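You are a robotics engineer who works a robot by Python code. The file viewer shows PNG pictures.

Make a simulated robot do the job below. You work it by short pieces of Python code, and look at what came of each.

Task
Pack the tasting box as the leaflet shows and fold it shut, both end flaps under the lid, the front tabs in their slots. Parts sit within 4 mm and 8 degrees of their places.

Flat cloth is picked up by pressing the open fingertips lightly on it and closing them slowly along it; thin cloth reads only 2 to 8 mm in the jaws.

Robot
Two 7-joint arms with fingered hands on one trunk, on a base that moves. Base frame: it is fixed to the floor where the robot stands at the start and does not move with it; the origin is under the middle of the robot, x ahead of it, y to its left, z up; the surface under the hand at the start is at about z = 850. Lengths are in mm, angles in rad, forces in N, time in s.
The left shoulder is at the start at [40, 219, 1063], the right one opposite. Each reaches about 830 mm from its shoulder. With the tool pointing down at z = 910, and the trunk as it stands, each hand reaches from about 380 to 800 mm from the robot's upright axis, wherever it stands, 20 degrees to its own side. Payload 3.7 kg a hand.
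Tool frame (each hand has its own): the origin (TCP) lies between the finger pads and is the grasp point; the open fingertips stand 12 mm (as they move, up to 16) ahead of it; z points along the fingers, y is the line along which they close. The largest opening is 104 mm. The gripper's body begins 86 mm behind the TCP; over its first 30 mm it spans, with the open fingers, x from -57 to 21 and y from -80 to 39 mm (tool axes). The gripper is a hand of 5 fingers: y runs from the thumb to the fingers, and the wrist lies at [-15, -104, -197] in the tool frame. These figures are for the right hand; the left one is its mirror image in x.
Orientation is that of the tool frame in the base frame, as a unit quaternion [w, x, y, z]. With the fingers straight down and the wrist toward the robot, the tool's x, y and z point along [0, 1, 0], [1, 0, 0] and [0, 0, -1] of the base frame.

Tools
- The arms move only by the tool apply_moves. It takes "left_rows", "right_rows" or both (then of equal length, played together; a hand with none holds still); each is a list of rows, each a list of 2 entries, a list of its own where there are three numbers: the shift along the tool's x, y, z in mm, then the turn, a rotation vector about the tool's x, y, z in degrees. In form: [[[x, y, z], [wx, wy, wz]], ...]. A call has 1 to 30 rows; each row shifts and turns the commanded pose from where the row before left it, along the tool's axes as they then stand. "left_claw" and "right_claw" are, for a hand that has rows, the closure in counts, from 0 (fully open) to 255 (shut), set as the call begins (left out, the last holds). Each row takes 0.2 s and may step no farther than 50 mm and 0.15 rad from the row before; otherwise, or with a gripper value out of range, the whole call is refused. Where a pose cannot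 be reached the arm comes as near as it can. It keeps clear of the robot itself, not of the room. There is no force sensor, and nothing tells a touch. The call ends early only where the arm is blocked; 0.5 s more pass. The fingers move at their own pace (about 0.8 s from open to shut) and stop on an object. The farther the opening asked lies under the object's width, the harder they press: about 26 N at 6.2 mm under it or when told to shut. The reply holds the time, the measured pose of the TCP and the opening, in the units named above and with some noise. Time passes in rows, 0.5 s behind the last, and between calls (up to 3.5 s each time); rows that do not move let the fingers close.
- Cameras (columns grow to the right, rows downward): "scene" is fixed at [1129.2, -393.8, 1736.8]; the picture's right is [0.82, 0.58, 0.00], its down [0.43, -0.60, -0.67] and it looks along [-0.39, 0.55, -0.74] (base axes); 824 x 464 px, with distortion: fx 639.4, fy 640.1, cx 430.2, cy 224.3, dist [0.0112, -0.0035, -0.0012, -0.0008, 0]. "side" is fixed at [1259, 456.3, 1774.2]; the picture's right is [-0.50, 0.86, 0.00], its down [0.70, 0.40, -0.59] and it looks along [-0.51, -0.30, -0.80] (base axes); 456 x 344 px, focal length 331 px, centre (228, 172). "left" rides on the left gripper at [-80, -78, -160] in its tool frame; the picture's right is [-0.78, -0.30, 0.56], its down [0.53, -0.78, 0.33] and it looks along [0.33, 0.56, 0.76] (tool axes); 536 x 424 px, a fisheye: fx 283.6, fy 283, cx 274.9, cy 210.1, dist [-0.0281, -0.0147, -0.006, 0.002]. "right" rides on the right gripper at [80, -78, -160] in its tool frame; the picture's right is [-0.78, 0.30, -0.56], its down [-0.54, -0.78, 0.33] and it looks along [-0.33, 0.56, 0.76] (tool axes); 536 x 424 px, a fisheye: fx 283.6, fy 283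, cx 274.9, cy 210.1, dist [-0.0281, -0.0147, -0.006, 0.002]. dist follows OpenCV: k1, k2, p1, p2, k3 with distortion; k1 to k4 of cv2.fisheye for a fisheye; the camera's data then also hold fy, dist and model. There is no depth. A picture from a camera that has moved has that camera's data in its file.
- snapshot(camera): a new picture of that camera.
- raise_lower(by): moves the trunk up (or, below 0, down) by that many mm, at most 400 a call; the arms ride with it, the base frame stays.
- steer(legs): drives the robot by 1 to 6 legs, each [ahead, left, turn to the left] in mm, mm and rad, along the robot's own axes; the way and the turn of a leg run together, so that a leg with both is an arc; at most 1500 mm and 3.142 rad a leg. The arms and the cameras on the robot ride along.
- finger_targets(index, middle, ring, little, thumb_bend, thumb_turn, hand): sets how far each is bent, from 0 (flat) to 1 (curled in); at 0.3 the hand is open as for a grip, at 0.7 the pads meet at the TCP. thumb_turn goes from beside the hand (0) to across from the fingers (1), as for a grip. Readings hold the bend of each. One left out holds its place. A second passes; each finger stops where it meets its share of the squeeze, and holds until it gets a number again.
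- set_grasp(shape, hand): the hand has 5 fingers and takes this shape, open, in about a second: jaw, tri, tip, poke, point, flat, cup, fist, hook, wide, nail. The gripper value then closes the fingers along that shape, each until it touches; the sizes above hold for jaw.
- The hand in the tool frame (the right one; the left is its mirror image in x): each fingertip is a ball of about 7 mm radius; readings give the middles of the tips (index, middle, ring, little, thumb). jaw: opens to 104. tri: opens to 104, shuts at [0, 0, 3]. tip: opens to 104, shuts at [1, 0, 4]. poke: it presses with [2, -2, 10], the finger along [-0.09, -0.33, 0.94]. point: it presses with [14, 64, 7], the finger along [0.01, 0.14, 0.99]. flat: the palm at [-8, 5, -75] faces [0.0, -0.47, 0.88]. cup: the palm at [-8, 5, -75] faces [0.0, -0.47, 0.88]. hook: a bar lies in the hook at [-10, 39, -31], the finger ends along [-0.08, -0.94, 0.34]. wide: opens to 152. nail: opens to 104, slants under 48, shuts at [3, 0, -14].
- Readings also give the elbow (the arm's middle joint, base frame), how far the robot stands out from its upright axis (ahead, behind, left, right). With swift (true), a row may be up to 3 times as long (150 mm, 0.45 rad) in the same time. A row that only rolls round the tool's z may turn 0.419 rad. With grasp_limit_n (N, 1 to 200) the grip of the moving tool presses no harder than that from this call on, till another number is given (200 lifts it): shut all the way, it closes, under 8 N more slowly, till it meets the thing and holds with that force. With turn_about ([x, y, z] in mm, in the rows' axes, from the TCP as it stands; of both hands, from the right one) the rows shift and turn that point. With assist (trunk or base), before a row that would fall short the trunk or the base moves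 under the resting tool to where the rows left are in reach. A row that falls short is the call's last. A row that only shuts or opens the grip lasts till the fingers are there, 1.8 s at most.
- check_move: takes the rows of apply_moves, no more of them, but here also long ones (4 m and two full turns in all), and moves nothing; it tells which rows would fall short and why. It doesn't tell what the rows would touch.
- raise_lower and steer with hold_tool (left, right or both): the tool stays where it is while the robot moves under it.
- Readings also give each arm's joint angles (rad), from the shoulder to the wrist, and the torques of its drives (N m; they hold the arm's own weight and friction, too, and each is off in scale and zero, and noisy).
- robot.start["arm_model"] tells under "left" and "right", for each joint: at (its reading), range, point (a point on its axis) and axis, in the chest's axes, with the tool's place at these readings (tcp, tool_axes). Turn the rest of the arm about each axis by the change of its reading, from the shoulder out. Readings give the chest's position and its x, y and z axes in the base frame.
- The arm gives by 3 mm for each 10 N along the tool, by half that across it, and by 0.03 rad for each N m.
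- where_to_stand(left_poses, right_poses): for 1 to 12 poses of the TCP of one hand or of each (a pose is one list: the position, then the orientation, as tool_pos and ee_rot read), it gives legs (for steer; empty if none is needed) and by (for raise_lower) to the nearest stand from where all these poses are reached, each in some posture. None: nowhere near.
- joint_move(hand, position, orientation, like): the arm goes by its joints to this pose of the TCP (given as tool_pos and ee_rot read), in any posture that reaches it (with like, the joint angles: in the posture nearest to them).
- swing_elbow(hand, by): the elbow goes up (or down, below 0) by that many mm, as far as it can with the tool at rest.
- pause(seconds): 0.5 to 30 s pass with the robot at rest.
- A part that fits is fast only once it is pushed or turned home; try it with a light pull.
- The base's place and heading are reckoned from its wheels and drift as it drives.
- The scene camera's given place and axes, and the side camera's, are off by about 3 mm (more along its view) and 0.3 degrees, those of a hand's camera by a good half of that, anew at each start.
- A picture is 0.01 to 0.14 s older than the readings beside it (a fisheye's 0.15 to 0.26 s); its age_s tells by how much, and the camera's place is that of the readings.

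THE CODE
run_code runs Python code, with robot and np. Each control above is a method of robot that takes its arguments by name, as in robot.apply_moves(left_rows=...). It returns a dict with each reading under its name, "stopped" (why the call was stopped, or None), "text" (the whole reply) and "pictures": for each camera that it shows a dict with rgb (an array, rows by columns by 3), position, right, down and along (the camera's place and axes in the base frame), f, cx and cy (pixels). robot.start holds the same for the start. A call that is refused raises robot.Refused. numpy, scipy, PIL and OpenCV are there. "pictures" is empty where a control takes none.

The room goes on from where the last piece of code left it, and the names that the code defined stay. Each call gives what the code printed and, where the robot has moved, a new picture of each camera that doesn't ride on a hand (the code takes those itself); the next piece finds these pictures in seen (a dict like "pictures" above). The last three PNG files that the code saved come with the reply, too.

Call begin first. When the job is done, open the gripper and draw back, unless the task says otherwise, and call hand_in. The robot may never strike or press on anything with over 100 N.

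Request:
begin()

```text
The code runs in /workdir/runs/start0.
clock: 0.0
left_tool_pos: [458.6, 249.3, 1149.9]
left_ee_rot: [0.0, 0.707, 0.707, 0.0]
left_gripper_width: 103.6
left_shape: jaw
left_bend: [0.3, 0.3, 0.3, 0.3, 0.3, 0.97]
left_fingertips: [[-6.8, 58.2, 2.8], [10.8, 59.2, 3.9], [27.7, 60.7, 0.4], [42.6, 56.9, -18.8], [-0.1, -59.1, 2.0]]
left_joint angles: [1.805, 0.808, -0.852, 1.742, 1.339, -2.011, 0.78]
left_joint torques: [10.7, -0.17, 4.78, -1.16, -0.45, 0.56, -0.06]
left_elbow: [258.9, 435.7, 1130.6]
right_tool_pos: [462.1, -170.1, 1153.0]
right_ee_rot: [0.0, 0.707, 0.707, -0.001]
right_gripper_width: 103.6
right_shape: jaw
right_bend: [0.3, 0.3, 0.3, 0.3, 0.3, 0.97]
right_fingertips: [[5.6, 58.0, 3.0], [-10.5, 59.1, 4.1], [-27.9, 59.0, -0.3], [-42.7, 56.4, -19.0], [0.2, -58.7, 1.9]]
right_joint angles: [1.873, 0.625, -0.953, 1.717, -1.81, 2.005, -2.189]
right_joint torques: [11.89, -3.33, 8.58, 1.44, -0.84, -0.16, 0.28]
right_elbow: [290.2, -390.5, 1152.5]
trunk travel left (down, up): [-300.0, 171.0]
robot x, y, heading: [-1.5, -2.5, 0.003]
stands out: [539.0, 398.0, 518.0, 469.0]
chest position: [1.5, 0.5, 1061.9]
chest axes: [[1.0, 0.0, -0.0017], [0.0, 1.0, -0.0004], [0.0017, 0.0004, 1.0]]
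at 0 s; pictures: scene, side
```

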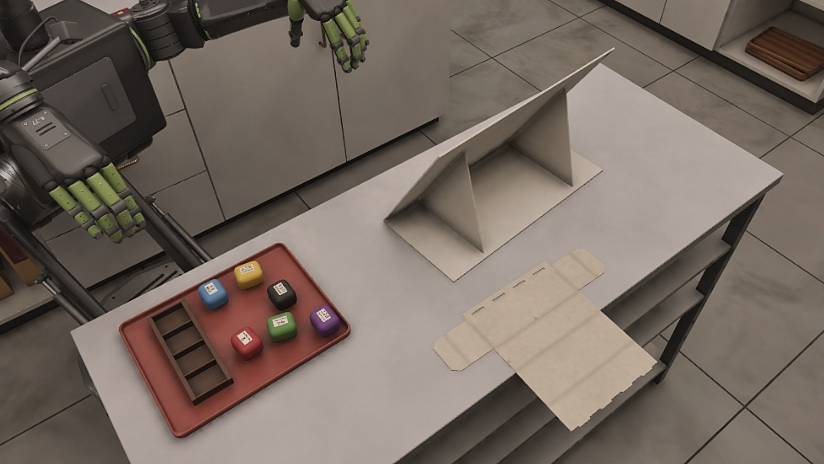

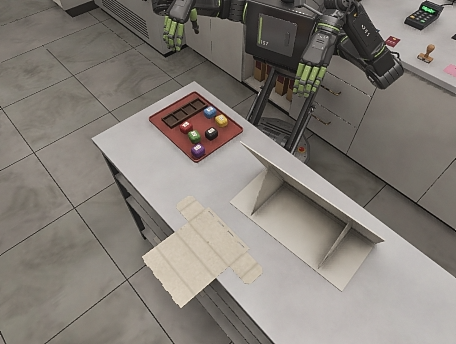

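```python
from PIL import Image
import cv2, json
print(robot.start.keys())
def save(p,name,scale=1,crop=None):
    im=Image.fromarray(np.asarray(p['rgb'] if isinstance(p,dict) else p).astype(np.uint8))
    if crop: im=im.crop(crop)
    if scale!=1: im=im.resize((int(im.width*scale),int(im.height*scale)),Image.LANCZOS)
    im.save(name)
L=robot.snapshot(camera='left'); R=robot.snapshot(camera='right')
print(L['text'])
pl=L['pictures']['left']; pr=R['pictures']['right']
print({k:v for k,v in pl.items() if k!='rgb'})
print({k:v for k,v in robot.start['pictures']['scene'].items() if k!='rgb'})
save(pl,'l.png',2); save(pr,'r.png',2)
save(robot.start['pictures']['scene'],'s.png',2)
print(robot.start['arm_model'])
```

```text
dict_keys(['stopped', 'text', 'clock', 'left_tool_pos', 'left_ee_rot', 'left_gripper_width', 'left_shape', 'left_bend', 'left_fingertips', 'left_joint angles', 'left_joint torques', 'left_elbow', 'right_tool_pos', 'right_ee_rot', 'right_gripper_width', 'right_shape', 'right_bend', 'right_fingertips', 'right_joint angles', 'right_joint torques', 'right_elbow', 'trunk travel left (down, up)', 'robot x, y, heading', 'stands out', 'chest position', 'chest axes', 'pictures', 'arm_model'])
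taken
{'position': array([ 380.1,  169.3, 1309.1]), 'right': array([-0.295 , -0.7775, -0.5554]), 'down': array([-0.7777,  0.533 , -0.3332]), 'along': array([ 0.555 ,  0.3337, -0.762 ]), 'f': 283.6, 'cx': 274.9, 'cy': 210.1, 'fy': 283.0, 'dist': array([-0.0281, -0.0147, -0.006 ,  0.002 ]), 'model': 'fisheye', 'age_s': 0.245}
{'position': array([1129.2, -393.8, 1736.8]), 'right': array([0.8153, 0.579 , 0.    ]), 'down': array([ 0.4289, -0.6041, -0.6717]), 'along': array([-0.3889,  0.5476, -0.7409]), 'f': 639.4, 'cx': 430.2, 'cy': 224.3, 'fy': 640.1, 'dist': array([ 0.0112, -0.0035, -0.0012, -0.0008,  0.    ]), 'model': 'radial', 'age_s': 0.052}
{'left': {'at': [1.8045, 0.80774, -0.8519, 1.74149, 1.33937, -2.01132, 0.77946], 'range': [[-1.15192, 2.96706], [-0.40143, 2.56563], [-2.56563, 2.56563], [0.03491, 2.51327], [-2.86234, 2.86234], [-2.00713, 2.00713], [-3.00197, 3.00197]], 'point': [[38.2, 150.2, 0.7], [38.2, 218.7, 0.7], [102.1, 287.5, 16.1], [258.8, 437.6, 67.3], [297.3, 390.5, 141.3], [348.2, 264.0, 286.4], [381.4, 264.0, 242.5]], 'axis': [[0.0, -1.0, -0.0004], [-0.2332, -0.0004, 0.9724], [-0.672, -0.7227, -0.1615], [0.6384, -0.4549, -0.6209], [-0.2557, 0.6356, -0.7285], [-0.5602, -0.7115, -0.4242], [-0.6037, 0.0, 0.7972]], 'slides': [False, False, False, False, False, False, False], 'tcp': [453.1, 248.9, 89.4], 'tool_axes': [[-0.0002, 1.0, -0.0002], [1.0, 0.0002, 0.0023], [0.0023, -0.0002, -1.0]]}, 'right': {'at': [1.87274, 0.62396, -0.95208, 1.7181, -1.80956, 2.00556, -2.18777], 'range': [[-1.15192, 2.96706], [-0.40143, 2.56563], [-2.56563, 2.56563], [0.03491, 2.51327], [-2.86234, 2.86234], [-2.00713, 2.00713], [-3.00197, 3.00197]], 'point': [[38.2, -151.0, 0.6], [38.2, -219.5, 0.6], [111.9, -275.2, 23.6], [289.4, -391.7, 91.4], [320.9, -332.0, 159.4], [353.6, -184.8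, 289.4], [386.8, -184.8, 245.6]], 'axis': [[0.0, -1.0, -0.0004], [0.2991, 0.0004, -0.9542], [0.7744, -0.5844, 0.2425], [-0.567, -0.4709, 0.6758], [0.164, 0.7395, 0.6529], [-0.6502, 0.5788, -0.4922], [0.6037, 0.0003, -0.7972]], 'slides': [False, False, False, False, False, False, False], 'tcp': [458.5, -169.7, 92.4], 'tool_axes': [[0.0, 1.0, 0.0004], [1.0, 0.0, 0.0024], [0.0024, 0.0004, -1.0]]}}
at 0 s; pictures: l.png, r.png, s.png
```

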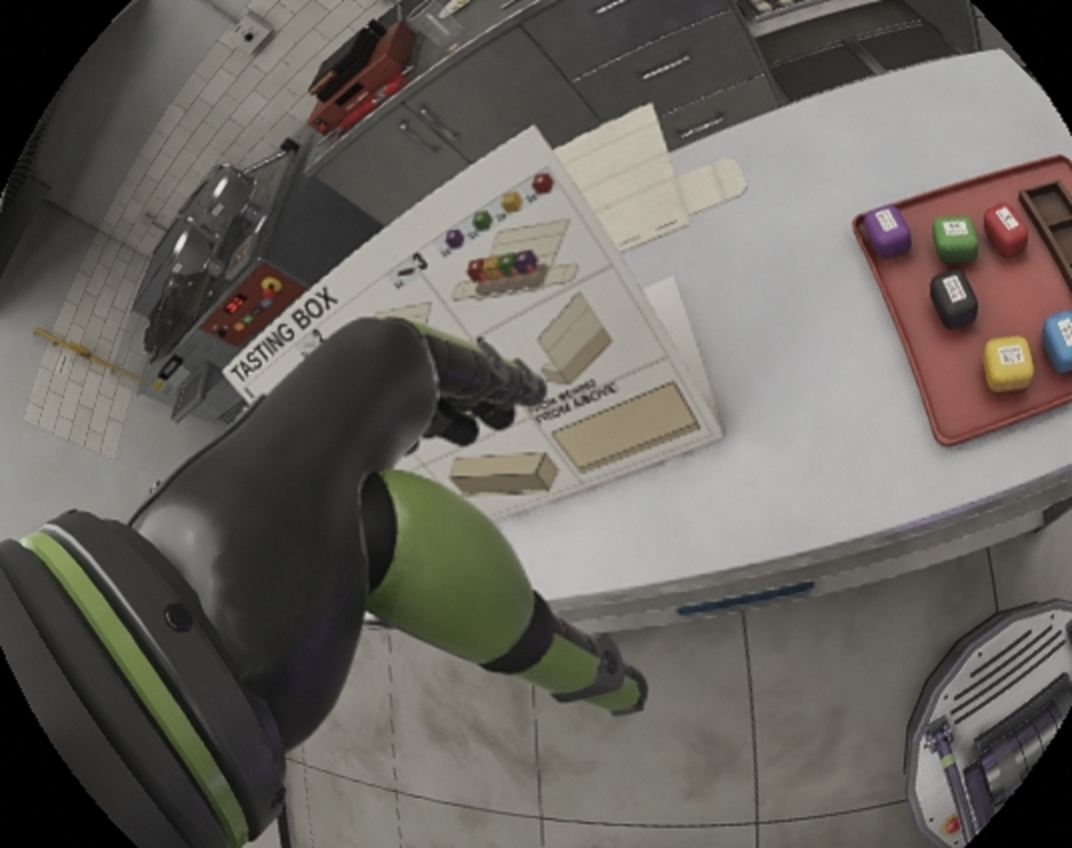

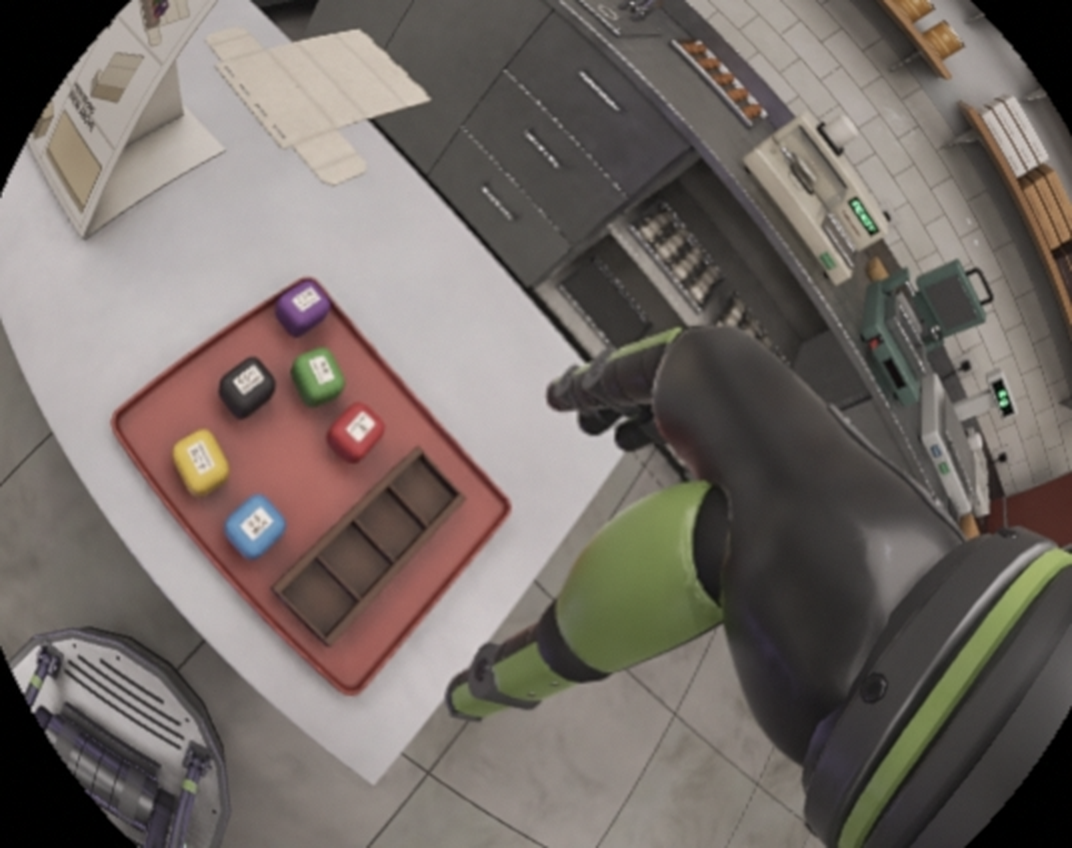

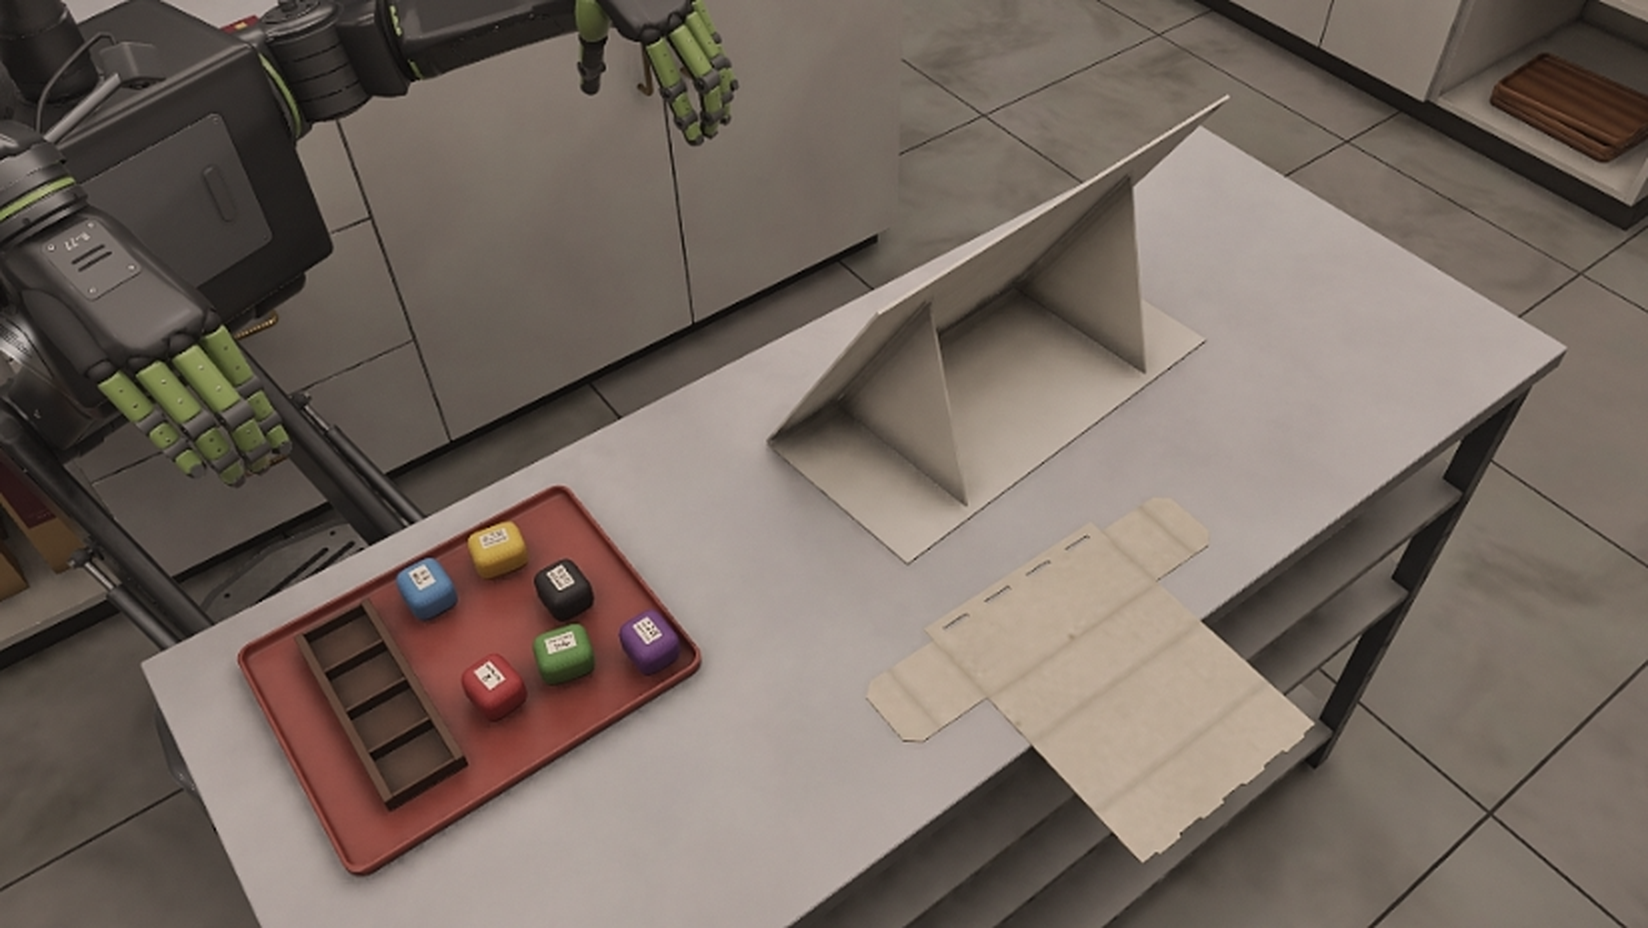

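```python
from scipy.spatial.transform import Rotation as Rot
np.set_printoptions(precision=1,suppress=True,linewidth=160)
def ray(p,u,v):
    K=np.array([[p['f'],0,p['cx']],[0,p.get('fy',p['f']),p['cy']],[0,0,1.]])
    pt=np.array([[[u,v]]],float)
    m=p.get('model')
    if m=='fisheye':
        xd=(u-p['cx'])/p['f']; yd=(v-p['cy'])/p['fy']; td=np.hypot(xd,yd); k=p['dist']; t=td
        for _ in range(30):
            t=t-(t*(1+k[0]*t**2+k[1]*t**4+k[2]*t**6+k[3]*t**8)-td)/(1+3*k[0]*t**2+5*k[1]*t**4+7*k[2]*t**6+9*k[3]*t**8)
        s=np.sin(t)/max(td,1e-9); c=np.array([xd*s,yd*s,np.cos(t)])
    elif m=='radial':
        q=cv2.undistortPoints(pt,K,np.array(p['dist'],float))[0,0]; c=np.array([q[0],q[1],1])
    else:
        c=np.array([(u-p['cx'])/p['f'],(v-p['cy'])/p['f'],1])
    d=c[0]*np.array(p['right'])+c[1]*np.array(p['down'])+c[2]*np.array(p['along'])
    return np.array(p['position'],float),d/np.linalg.norm(d)
def onz(p,u,v,z):
    o,d=ray(p,u,v); return o+d*(z-o[2])/d[2]
def proj(p,P):
    P=np.asarray(P,float); one=P.ndim==1; P=P.reshape(-1,3)
    q=(P-np.array(p['position']))@np.array([p['right'],p['down'],p['along']]).T
    m=p.get('model')
    if m=='fisheye':
        r=np.hypot(q[:,0],q[:,1]); t=np.arctan2(r,q[:,2]); k=p['dist']
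        td=t*(1+k[0]*t**2+k[1]*t**4+k[2]*t**6+k[3]*t**8)
        x=q[:,0]/np.maximum(r,1e-9)*td; y=q[:,1]/np.maximum(r,1e-9)*td
    else:
        x=q[:,0]/q[:,2]; y=q[:,1]/q[:,2]
        if m=='radial':
            k1,k2,p1,p2,k3=p['dist']; r2=x*x+y*y; s=1+k1*r2+k2*r2**2+k3*r2**3
            x,y=x*s+2*p1*x*y+p2*(r2+2*x*x), y*s+p1*(r2+2*y*y)+2*p2*x*y
    o=np.stack([p['f']*x+p['cx'],p.get('fy',p['f'])*y+p['cy']],1)
    return o[0] if one else o
def tri(*obs):
    A=np.zeros((3,3)); b=np.zeros(3); rs=[]
    for p,u,v in obs:
        o,d=ray(p,u,v); M=np.eye(3)-np.outer(d,d); A+=M; b+=M@o; rs.append((o,M))
    X=np.linalg.solve(A,b)
    return X,[round(float(np.linalg.norm(M@(X-o))),1) for o,M in rs]
S0=robot.start['pictures']['scene']; D0=robot.start['pictures']['side']
def h(u,v,s=2): return ((u+.5)/s-.5,(v+.5)/s-.5)
for n,(u,v) in dict(tableNearR=(142,664),tableFarL=(1566,348),tableNearL=(1203,127),tableFar=(790,927),
   blankFR=(925,628),blankFL=(1092,521),lidR=(1146,862),lidL=(1314,724),flapR1=(866,692),flapR2=(912,742),flapL1=(1160,497),flapL2=(1210,540),
   st1=(768,441),st2=(907,563),st3=(1206,341),tray1=(238,655),tray2=(562,485),tray3=(703,665),tray4=(355,876)).items():
    print(n,onz(S0,*h(u,v),850))
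print(tri((S0,*h(768,441)),(pr,*h(85,238)),(pl,*h(722,438))))
print(tri((S0,*h(1146,862)),(pr,*h(430,98)),(pl,*h(652,103))))
print(tri((S0,*h(879,313)),(pl,*h(533,126)),(D0,240,142)))
print(tri((S0,*h(1228,96)),(pl,*h(223,373)),(D0,384,241)))
print(tri((S0,*h(142,664)),(pr,*h(375,784))))
```

```text
tableNearR [ 325.7 -266.8  850. ]
tableFarL [1162.9  783.4  850. ]
tableNearL [697.3 929.5 850. ]
tableFar [ 884.2 -134.3  850. ]
blankFR [823.2 129.  850. ]
blankFL [881.6 310.4 850. ]
lidR [1065.5   52.4  850. ]
lidL [1121.2  230.3  850. ]
flapR1 [818.5  50.7 850. ]
flapR2 [873.3  34.9 850. ]
flapL1 [918.4 370.7 850. ]
flapL2 [976.4 351.4 850. ]
st1 [586.5 219.4 850. ]
st2 [773.3 176.3 850. ]
st3 [863.4 584.3 850. ]
tray1 [ 381.4 -216.7  850. ]
tray2 [467.2  67.8 850. ]
tray3 [696.1  -5.2 850. ]
tray4 [ 607.3 -285.2  850. ]
(array([588.6, 219.8, 854. ]), [2.6, 1.9, 2.1])
(array([1064.9,   53.7,  852.3]), [2.3, 4.8, 3.3])
(array([ 735.6,  186.8, 1114. ]), [2.9, 2.5, 2.0])
(array([ 823.9,  595.3, 1112.7]), [1.9, 3.1, 3.1])
(array([ 315.1, -265. ,  838.2]), [0.2, 0.2])
at 0 s; pictures: none, as the robot has not moved
```

```python
ST={k:v for k,v in robot.start.items()}
def upd(r):
    for k,v in r.items():
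        if k not in('pictures','text'): ST[k]=v
    if r.get('stopped'): print('STOPPED:',r['stopped'])
    return r
def q2R(q): return Rot.from_quat([q[1],q[2],q[3],q[0]]).as_matrix()
def R2q(R):
    q=Rot.from_matrix(R).as_quat(); return [float(q[3]),float(q[0]),float(q[1]),float(q[2])]
def pose(hd): return np.array(ST[hd+'_tool_pos'],float),q2R(ST[hd+'_ee_rot'])
def Rz(a): return Rot.from_euler('z',a,degrees=True).as_matrix()
def Rx(a): return Rot.from_euler('x',a,degrees=True).as_matrix()
def Ry(a): return Rot.from_euler('y',a,degrees=True).as_matrix()
def Rax(ax,a): ax=np.array(ax,float); return Rot.from_rotvec(ax/np.linalg.norm(ax)*np.radians(a)).as_matrix()
RD=np.array([[0,1,0],[1,0,0],[0,0,-1.]])
def interp(p0,R0,p1,R1,step=40,astep=7,n=None):
    rv=Rot.from_matrix(R0.T@R1).as_rotvec()
    if n is None: n=max(1,int(np.ceil(max(np.linalg.norm(p1-p0)/step,np.degrees(np.linalg.norm(rv))/astep))))
    return [(p0+(p1-p0)*i/n,R0@Rot.from_rotvec(rv*i/n).as_matrix()) for i in range(1,n+1)]
def torows(p0,R0,path):
    rows=[]
    for p,R in path:
        rows.append([[float(x) for x in R0.T@(p-p0)],[float(x) for x in np.degrees(Rot.from_matrix(R0.T@R).as_rotvec())]]); p0,R0=p,R
    return rows
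def snap(c): 
    r=robot.snapshot(camera=c); return r['pictures'][c]
def rect(p,O,ex,ey,w,hh,s=2.0):
    # picture of the plane O+a*ex+b*ey, a in 0..w to the right, b in 0..hh downward
    a,b=np.meshgrid((np.arange(int(w*s))+.5)/s,(np.arange(int(hh*s))+.5)/s)
    P=np.array(O)+a[...,None]*np.array(ex)+b[...,None]*np.array(ey)
    uv=proj(p,P.reshape(-1,3)).reshape(a.shape+(2,)).astype(np.float32)
    return cv2.remap(np.asarray(p['rgb']).astype(np.uint8),uv[...,0],uv[...,1],cv2.INTER_CUBIC)
p0,R0=pose('left')
path=interp(p0,R0,np.array([470,560,1160.]),RD)
rows=torows(p0,R0,path)
print(robot.check_move(left_rows=rows)['text'])
```

```text
every row is in reach
left fingertips at the last pose, as now bent (base frame): [[525.0, 554.0, 1158.0], [526.0, 571.0, 1157.0], [527.0, 588.0, 1161.0], [524.0, 603.0, 1180.0], [408.0, 560.0, 1159.0]]
at 0 s; pictures: scene, side
```

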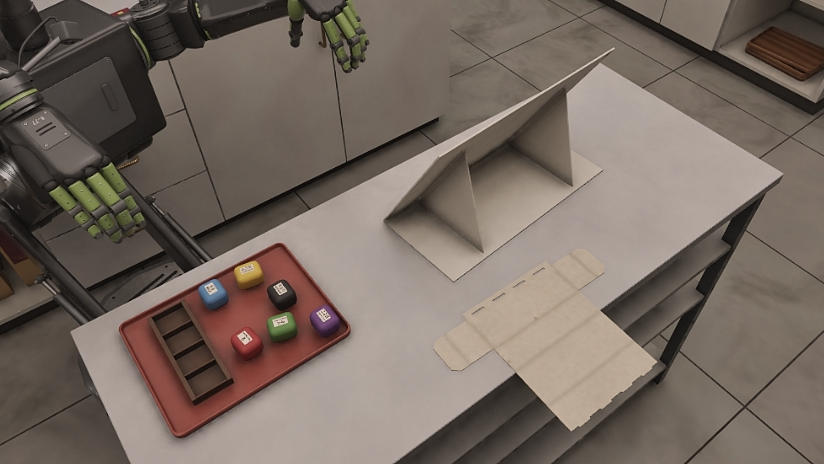

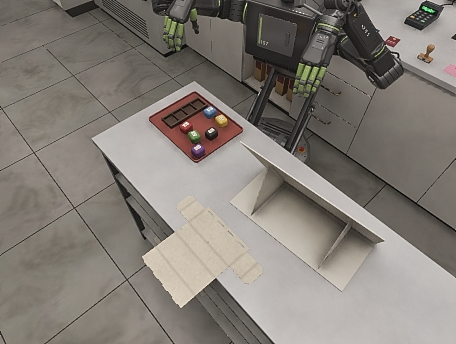

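```python
for u,v in [(226,222),(347,163),(438,118)]: print('cab',onz(S0,u,v,0))
for u,v in [(600,0),(815,113)]: print('cab2',onz(S0,u,v,0))
for u,v in [(661,383)]: print('leg',onz(S0,u,v,0))
def go(hd,p,R=None,step=40,astep=7,claw=None,n=None,**kw):
    p0,R0=pose(hd)
    if R is None: R=R0
    rows=torows(p0,R0,interp(p0,R0,np.array(p,float),R,step,astep,n))
    for i in range(0,len(rows),30):
        a={hd+'_rows':rows[i:i+30]}; a.update(kw)
        if claw is not None: a[hd+'_claw']=claw
        r=upd(robot.apply_moves(**a))
        if r['stopped']: break
    p1,R1=pose(hd)
    print(hd,'at',p1,'err',p1-p,'aerr',np.degrees(Rot.from_matrix(R1@R.T).as_rotvec()),'w',ST[hd+'_gripper_width'])
    return r
r=go('left',[480,590,1120.],RD)
print(r['text'])
pl1=snap('left'); save(pl1,'l.png',2)
LO=np.array([823.9,595.3,1112.7]); Lex=np.array([735.6,186.8,1114])-LO; Lex/=np.linalg.norm(Lex); Ley=np.array([588.6,219.8,854])-np.array([735.6,186.8,1114]); Ley/=np.linalg.norm(Ley)
save(rect(pl1,LO-10*Lex-10*Ley,Lex,Ley,440,320,3),'lf.png')
```

```text
cab [-400.   464.8   -0. ]
cab [-246.4  966.9    0. ]
cab [-112.7 1413.2    0. ]
cab2 [  22.4 2735.4    0. ]
cab2 [1202.2 2384.6    0. ]
leg [1151.4  767.4    0. ]
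left at [ 477.   590.8 1120.6] err [-3.   0.8  0.6] aerr [0. 0. 0.] w 103.6
clock: 3.0
left_tool_pos: [477.0, 590.8, 1120.6]
left_ee_rot: [0.0, 0.707, 0.707, 0.0]
left_gripper_width: 103.6
left_shape: jaw
left_bend: [0.3, 0.3, 0.3, 0.3, 0.3, 0.97]
left_fingertips: [[-6.8, 58.2, 2.8], [10.8, 59.2, 3.9], [27.7, 60.7, 0.4], [42.6, 56.9, -18.8], [-0.1, -59.1, 2.0]]
left_joint angles: [1.922, 1.129, -1.002, 0.885, 1.279, -1.721, -0.302]
left_joint torques: [9.57, -3.22, 4.05, 2.34, 0.25, 0.67, -0.06]
left_elbow: [180.0, 500.3, 1127.4]
right_tool_pos: [460.7, -168.2, 1151.9]
right_ee_rot: [0.0, 0.707, 0.707, -0.002]
right_gripper_width: 103.6
right_shape: jaw
right_bend: [0.3, 0.3, 0.3, 0.3, 0.3, 0.97]
right_fingertips: [[5.6, 58.0, 3.0], [-10.5, 59.1, 4.1], [-27.9, 59.0, -0.3], [-42.7, 56.4, -19.0], [0.2, -58.7, 1.9]]
right_joint angles: [1.869, 0.627, -0.953, 1.723, -1.81, 2.004, -2.187]
right_joint torques: [12.23, -2.92, 9.0, 0.8, -0.8, -0.17, 0.29]
right_elbow: [292.0, -390.1, 1153.5]
left joints allow a turn about the tool's z of: [0.349, -2.094]
trunk travel left (down, up): [-300.0, 171.0]
robot x, y, heading: [-1.5, -2.5, 0.003]
stands out: [554.0, 398.0, 653.0, 469.0]
chest position: [1.2, 1.3, 1063.0]
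chest axes: [[1.0, 0.0, -0.0015], [0.0, 1.0, -0.0014], [0.0015, 0.0014, 1.0]]
at 3 s; pictures: scene, side, l.png, lf.png
```

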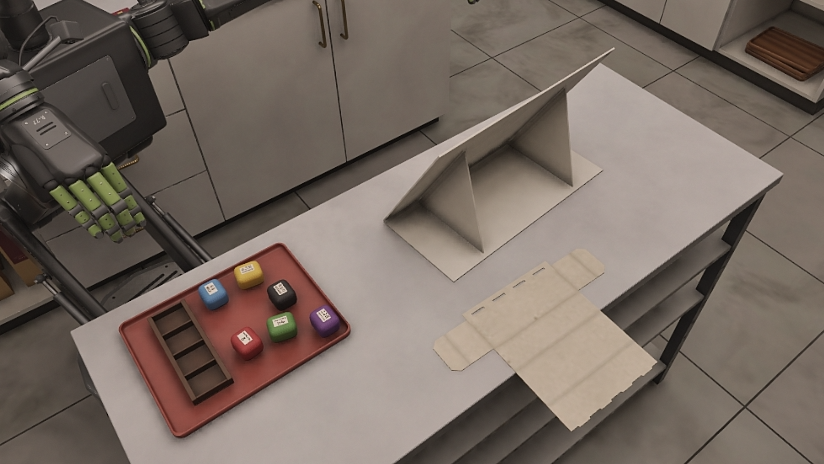

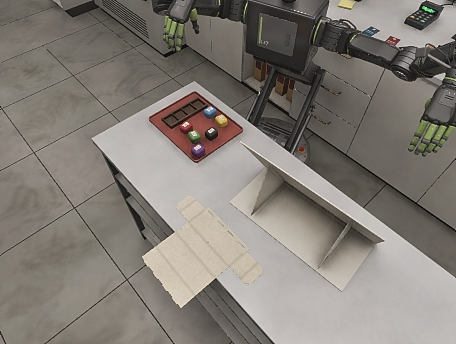

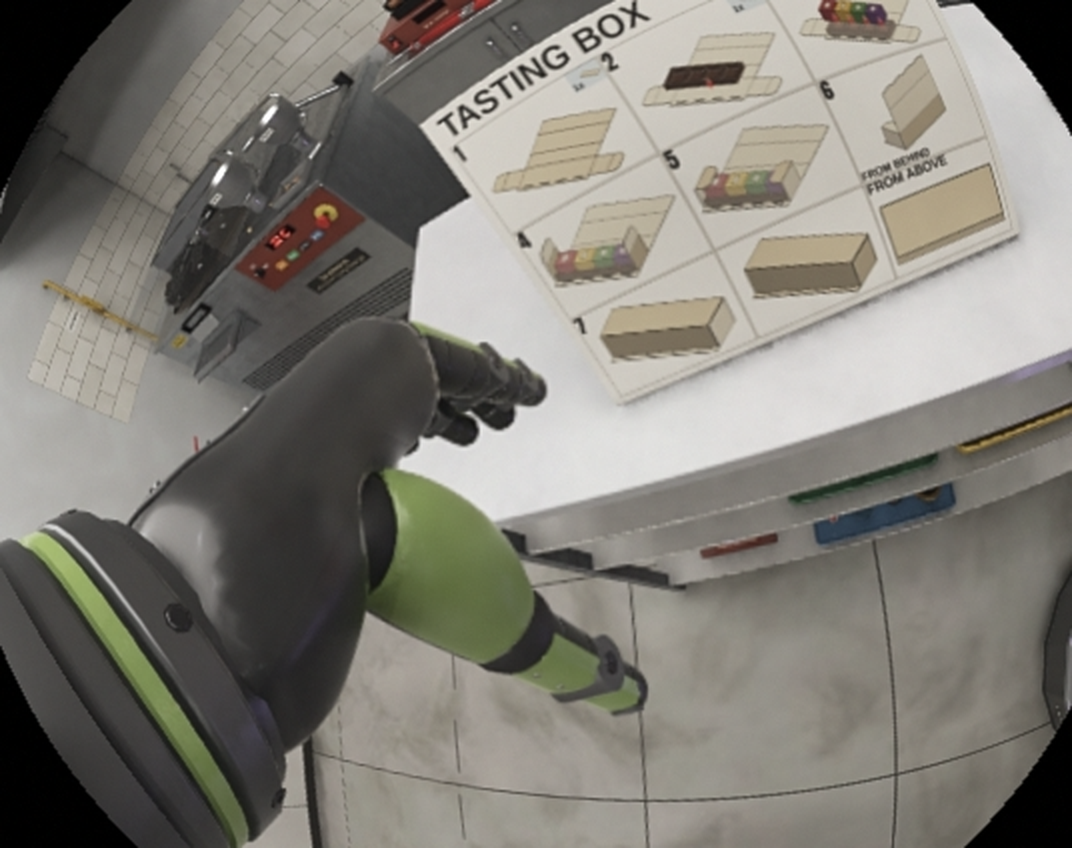

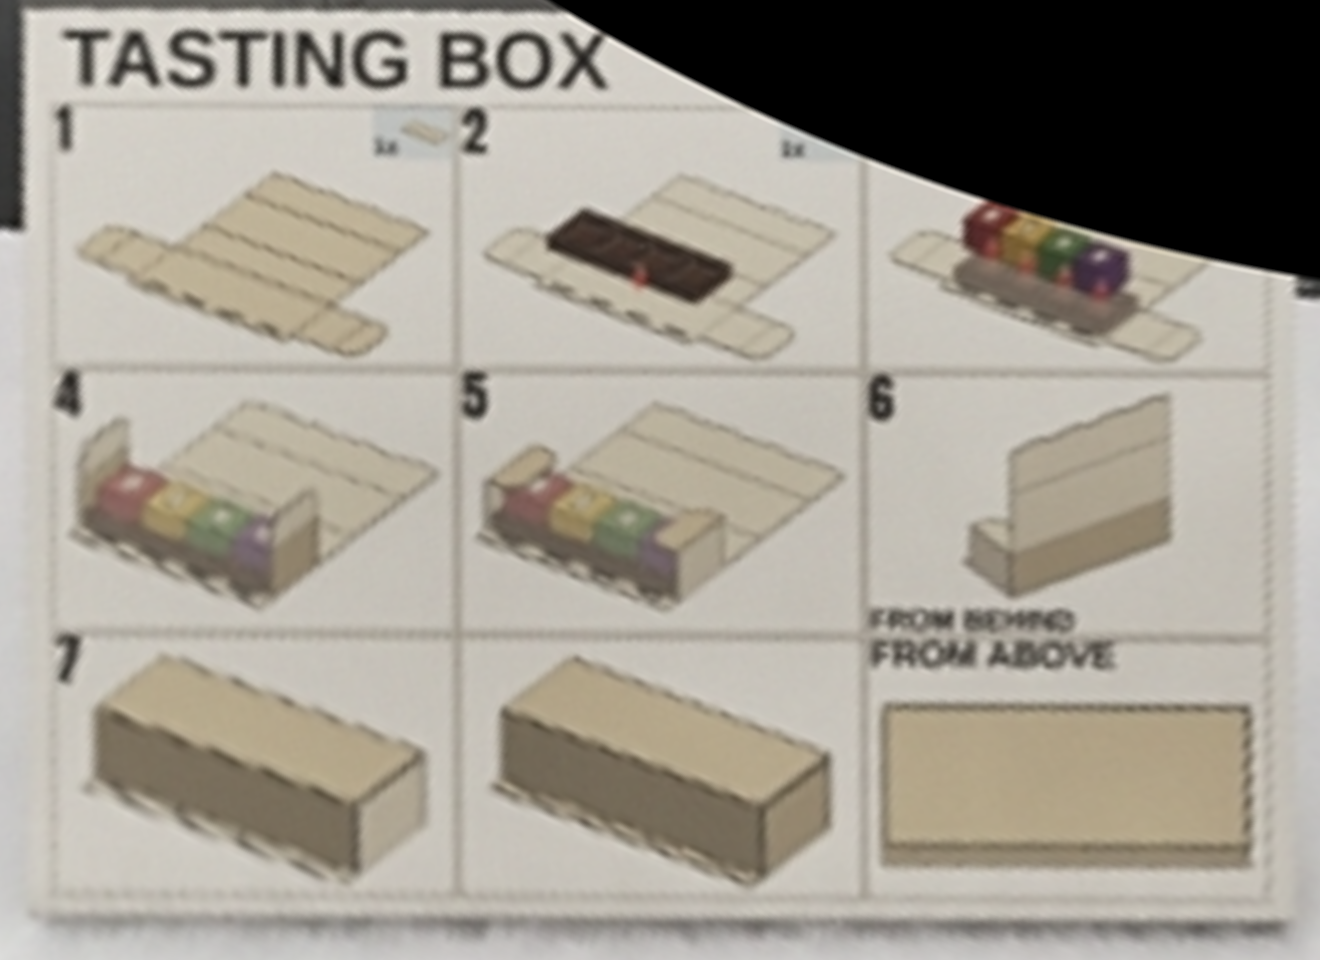

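```python
Rt=Ry(-35)@RD
r=go('left',[620,420,1110.],Rt)
pl2=snap('left'); save(pl2,'l.png',2)
save(rect(pl2,LO+130*Lex-5*Ley,Lex,Ley,300,220,4.5),'lf.png')
```

```text
left at [ 618.7  421.  1109.3] err [-1.3  1.  -0.7] aerr [-0.1 -0.2  0.1] w 103.4
at 5 s; pictures: scene, side, l.png, lf.png
```

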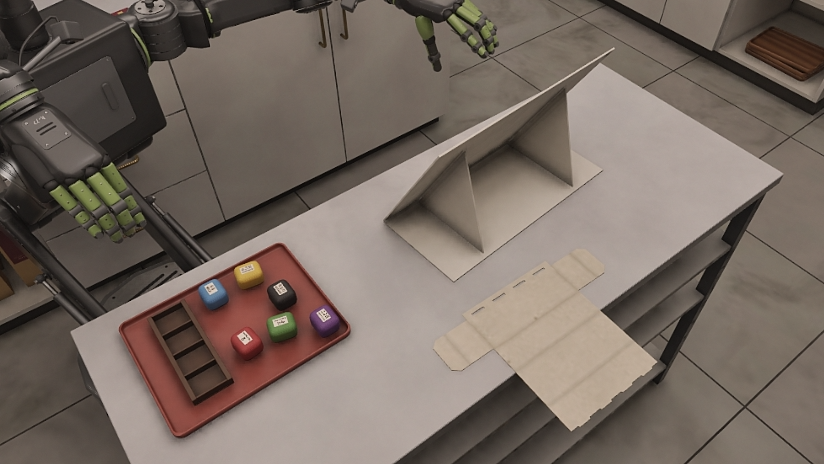

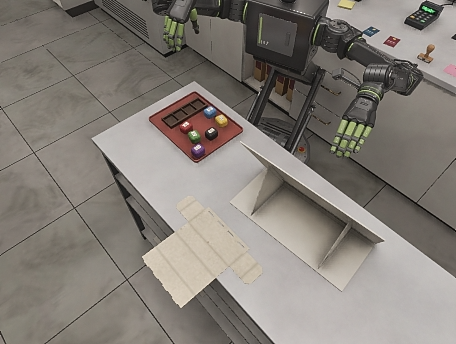

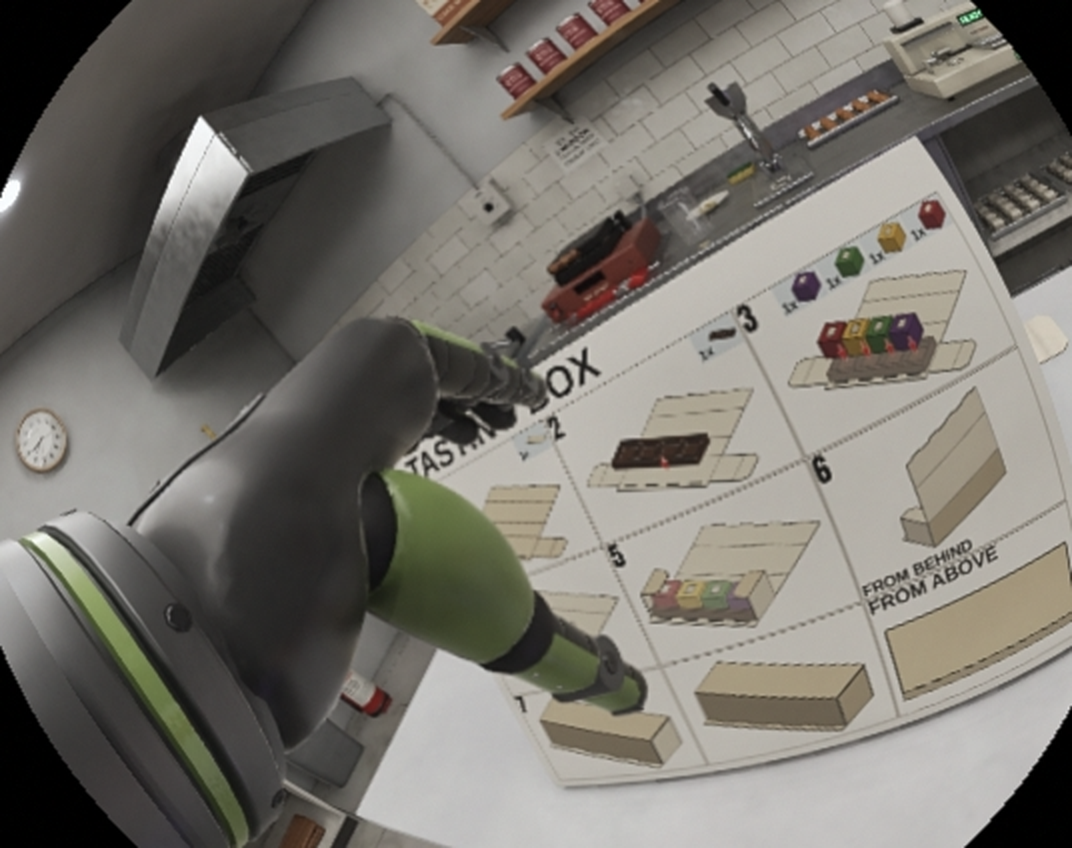

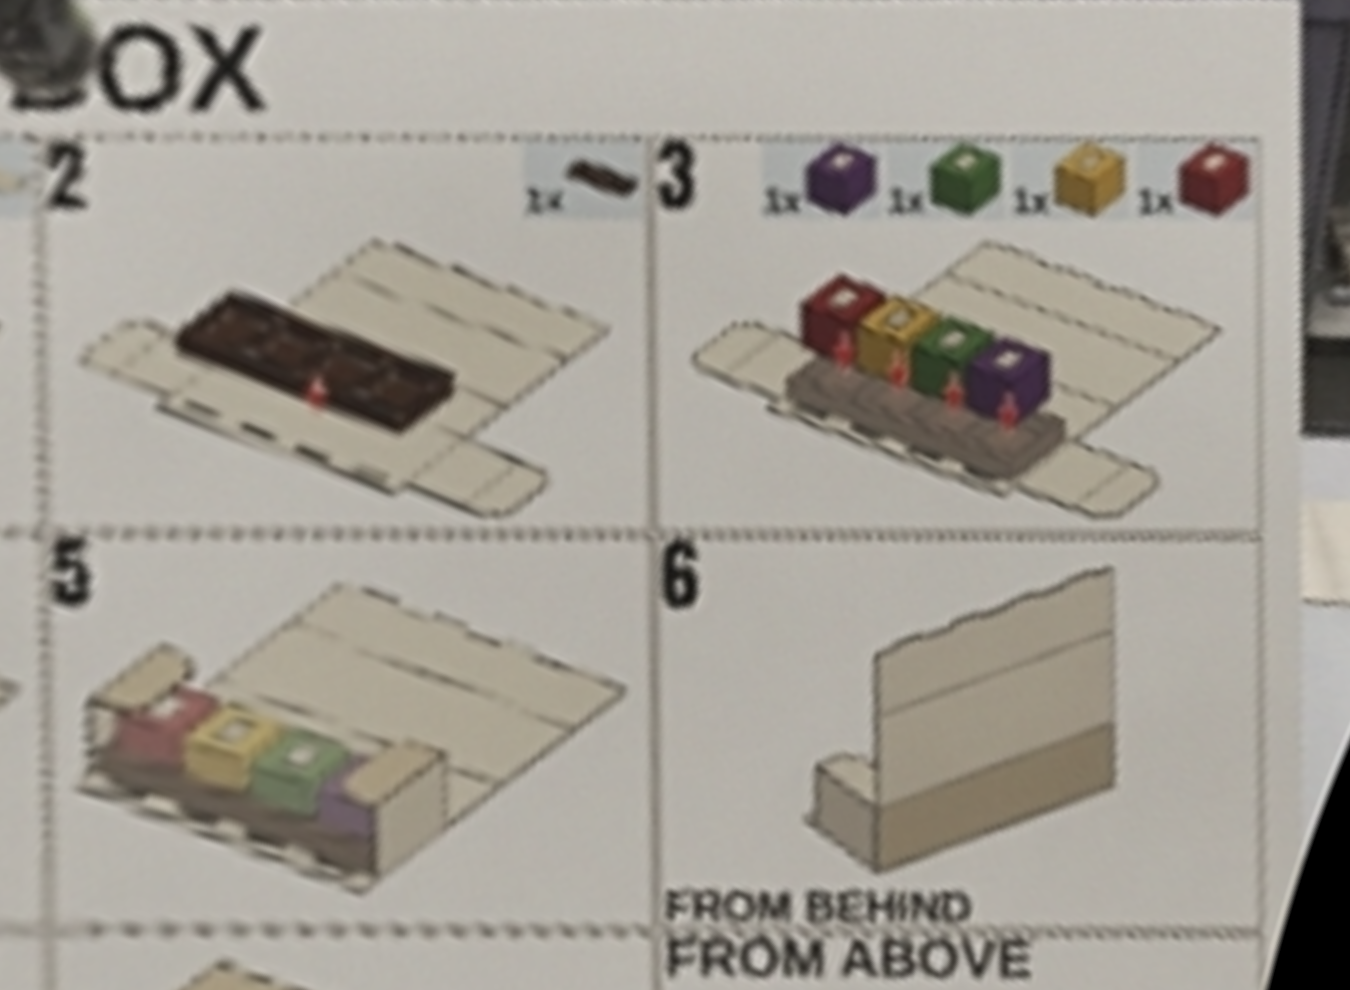

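```python
r=go('left',[470,420,1150.],RD)
r=go('right',[620,60,1110.],Rt)
r=go('right',[715,120,1050.],Rt,step=25)
pr2=snap('right'); save(pr2,'r.png',2)
save(rect(pr2,LO+130*Lex+20*Ley,Lex,Ley,300,200,4.5),'lf.png')
save(rect(pr2,LO+290*Lex+25*Ley,Lex,Ley,130,90,10),'lf2.png')
```

```text
left at [ 471.4  420.4 1151.4] err [1.4 0.4 1.4] aerr [ 0.1 -0.1 -0.2] w 103.4
right at [ 620.4   59.  1112.6] err [ 0.4 -1.   2.6] aerr [-0.1  0.1 -0.1] w 103.6
right at [ 713.3  121.4 1052. ] err [-1.7  1.4  2. ] aerr [ 0.3 -0.2  0.1] w 103.6
at 11 s; pictures: scene, side, r.png, lf.png, lf2.png
```

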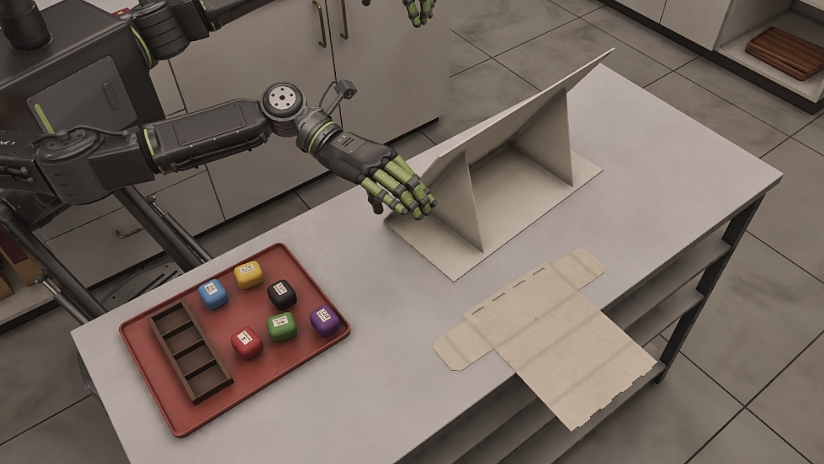

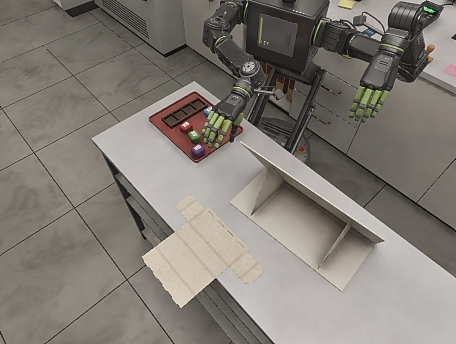

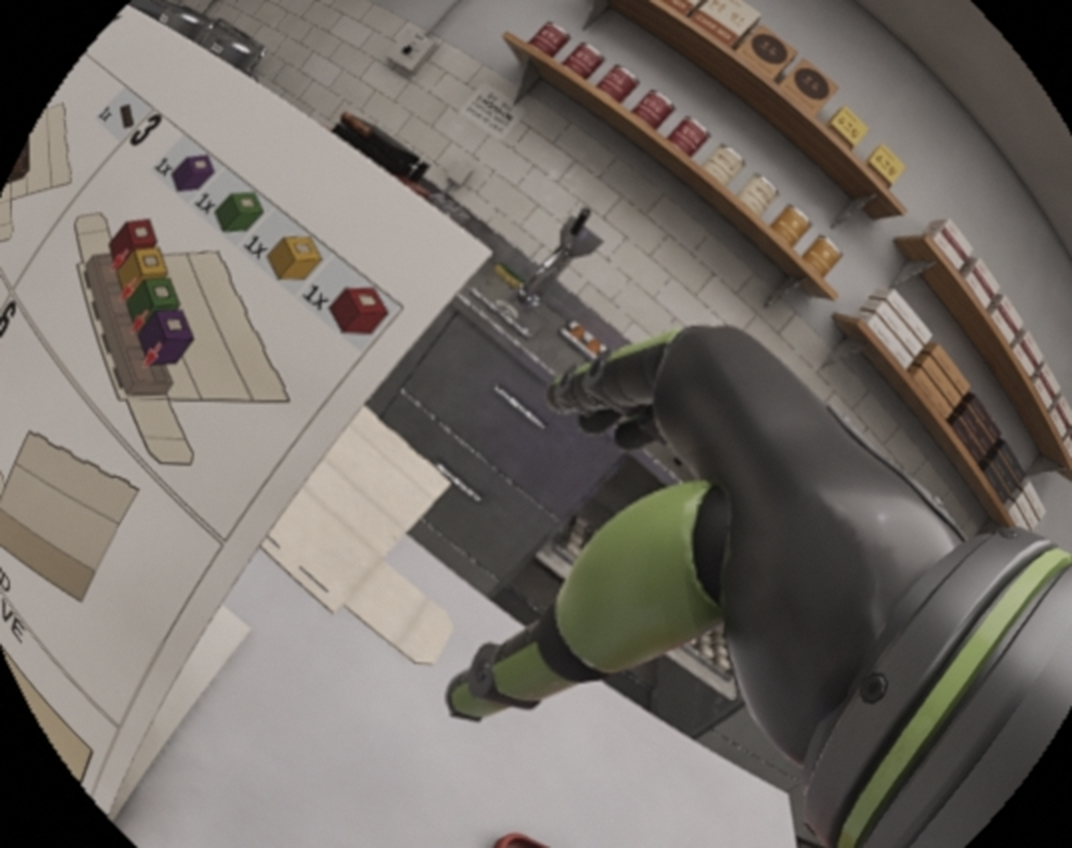

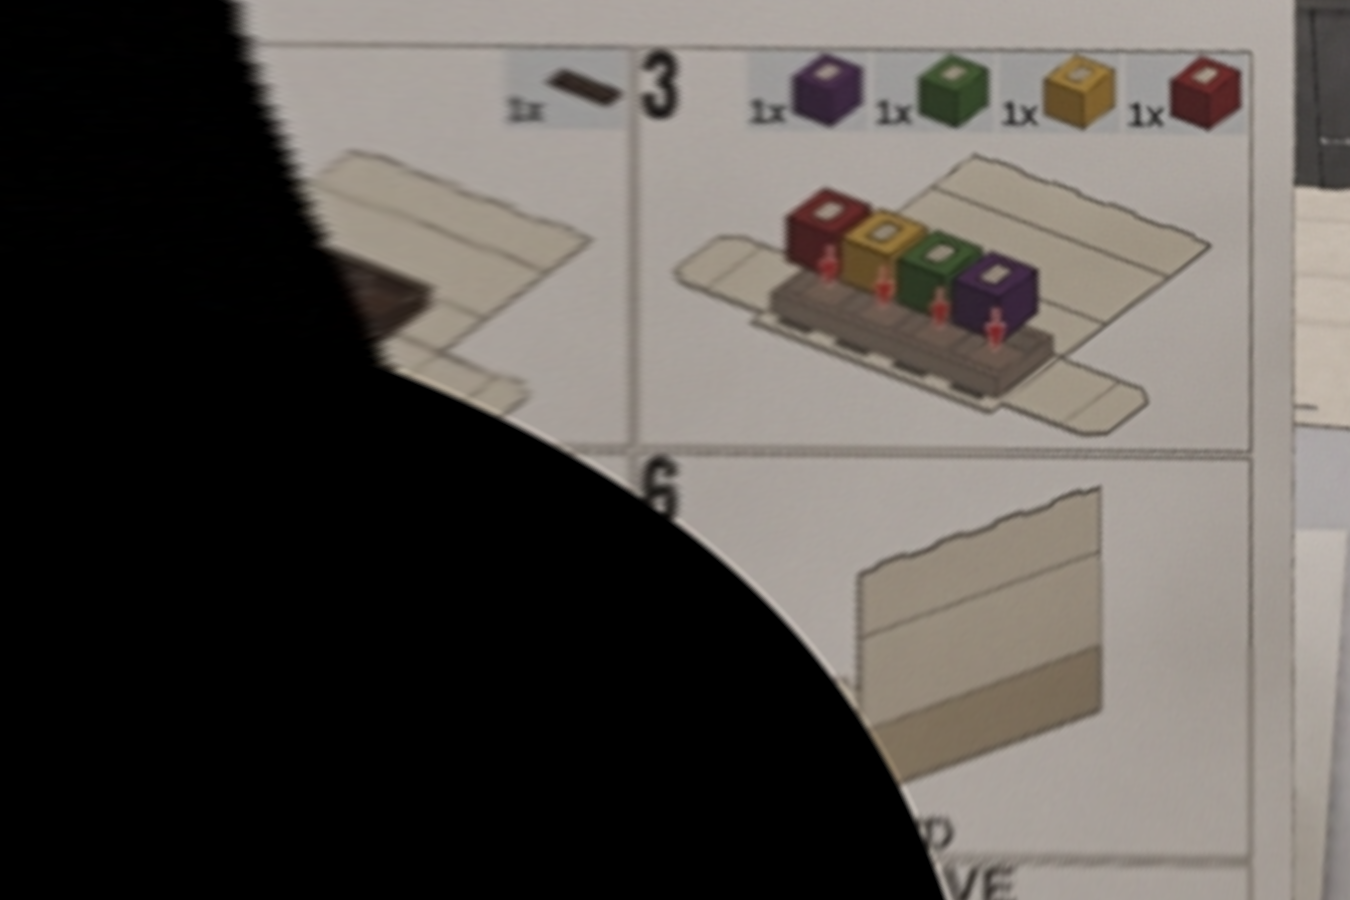

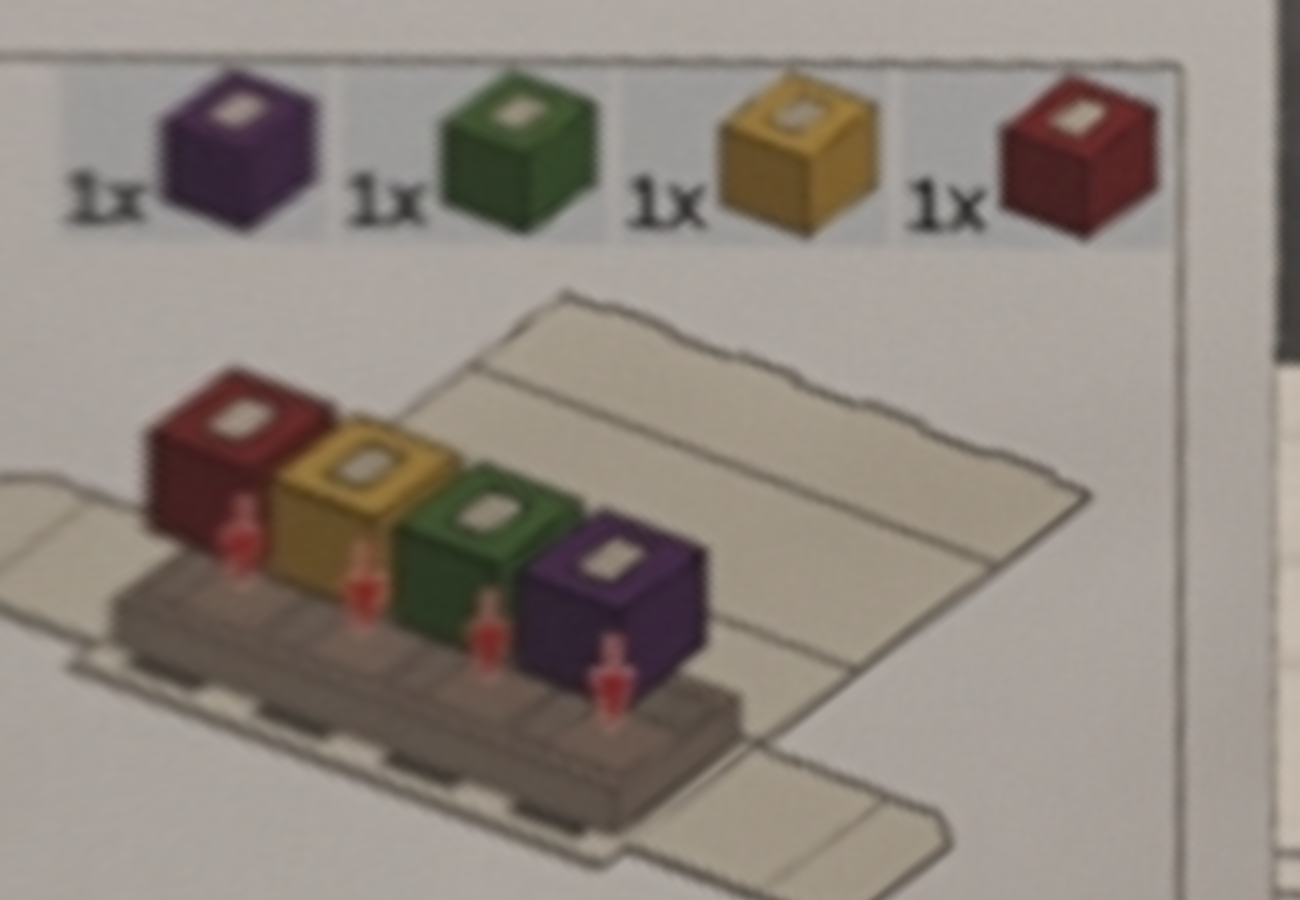

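```python
r=go('right',[700,20,1050.],Rt)
Rb=Rz(20)@Ry(-15)@RD
p0,R0=pose('right')
print(robot.check_move(right_rows=torows(p0,R0,interp(p0,R0,np.array([800,0,950.]),Rb)))['text'])
print(r['text'])
```

```text
right at [ 703.5   16.5 1048.3] err [ 3.5 -3.5 -1.7] aerr [-0.1 -0.1  0.2] w 103.6
right hand would fall short: row 5 (row 5: joint 7 at its end (1 is at the shoulder); short by 30.0 mm and 0.105 rad; no clear posture reaches the last pose from here; it does with the base 100.0 mm ahead and 0.0 to the left; with assist the robot looks for a place from which the rows are in reach)
right fingertips at the last pose, as now bent (base frame): [[850.0, 27.0, 963.0], [857.0, 12.0, 962.0], [862.0, -5.0, 966.0], [860.0, -21.0, 984.0], [745.0, -17.0, 933.0]]
clock: 12.8
left_tool_pos: [472.6, 419.8, 1151.7]
left_ee_rot: [0.0, 0.707, 0.707, 0.001]
left_gripper_width: 103.4
left_shape: jaw
left_bend: [0.3, 0.3, 0.3, 0.3, 0.3, 0.97]
left_fingertips: [[-6.8, 58.2, 2.8], [10.8, 59.2, 3.9], [27.7, 60.7, 0.4], [42.6, 56.9, -18.8], [-0.1, -59.1, 2.0]]
left_joint angles: [1.92, 1.101, -1.026, 1.449, 1.398, -1.826, 0.284]
left_joint torques: [9.38, -2.74, 5.15, -0.27, -0.18, 0.78, -0.09]
left_elbow: [184.1, 493.1, 1130.6]
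right_tool_pos: [703.5, 16.5, 1048.3]
right_ee_rot: [0.213, 0.673, 0.676, 0.213]
right_gripper_width: 103.6
right_shape: jaw
right_bend: [0.3, 0.3, 0.3, 0.3, 0.3, 0.97]
right_fingertips: [[5.6, 58.0, 3.0], [-10.5, 59.1, 4.1], [-27.9, 59.0, -0.3], [-42.7, 56.4, -19.0], [0.2, -58.7, 1.9]]
right_joint angles: [1.801, 0.161, -1.632, 1.248, -2.548, 1.124, -1.782]
right_joint torques: [15.66, -1.53, 10.54, 0.39, -1.29, -0.05, 0.28]
right_elbow: [350.6, -251.8, 1134.7]
right joints allow a turn about the tool's z of: [1.047, -0.698]
trunk travel left (down, up): [-300.0, 171.0]
robot x, y, heading: [-1.5, -2.5, 0.003]
stands out: [762.0, 398.0, 565.0, 314.0]
chest position: [1.9, 2.4, 1063.5]
chest axes: [[1.0, -0.0001, -0.0021], [0.0, 1.0, -0.0019], [0.0021, 0.0019, 1.0]]
at 13 s; pictures: scene, side
```

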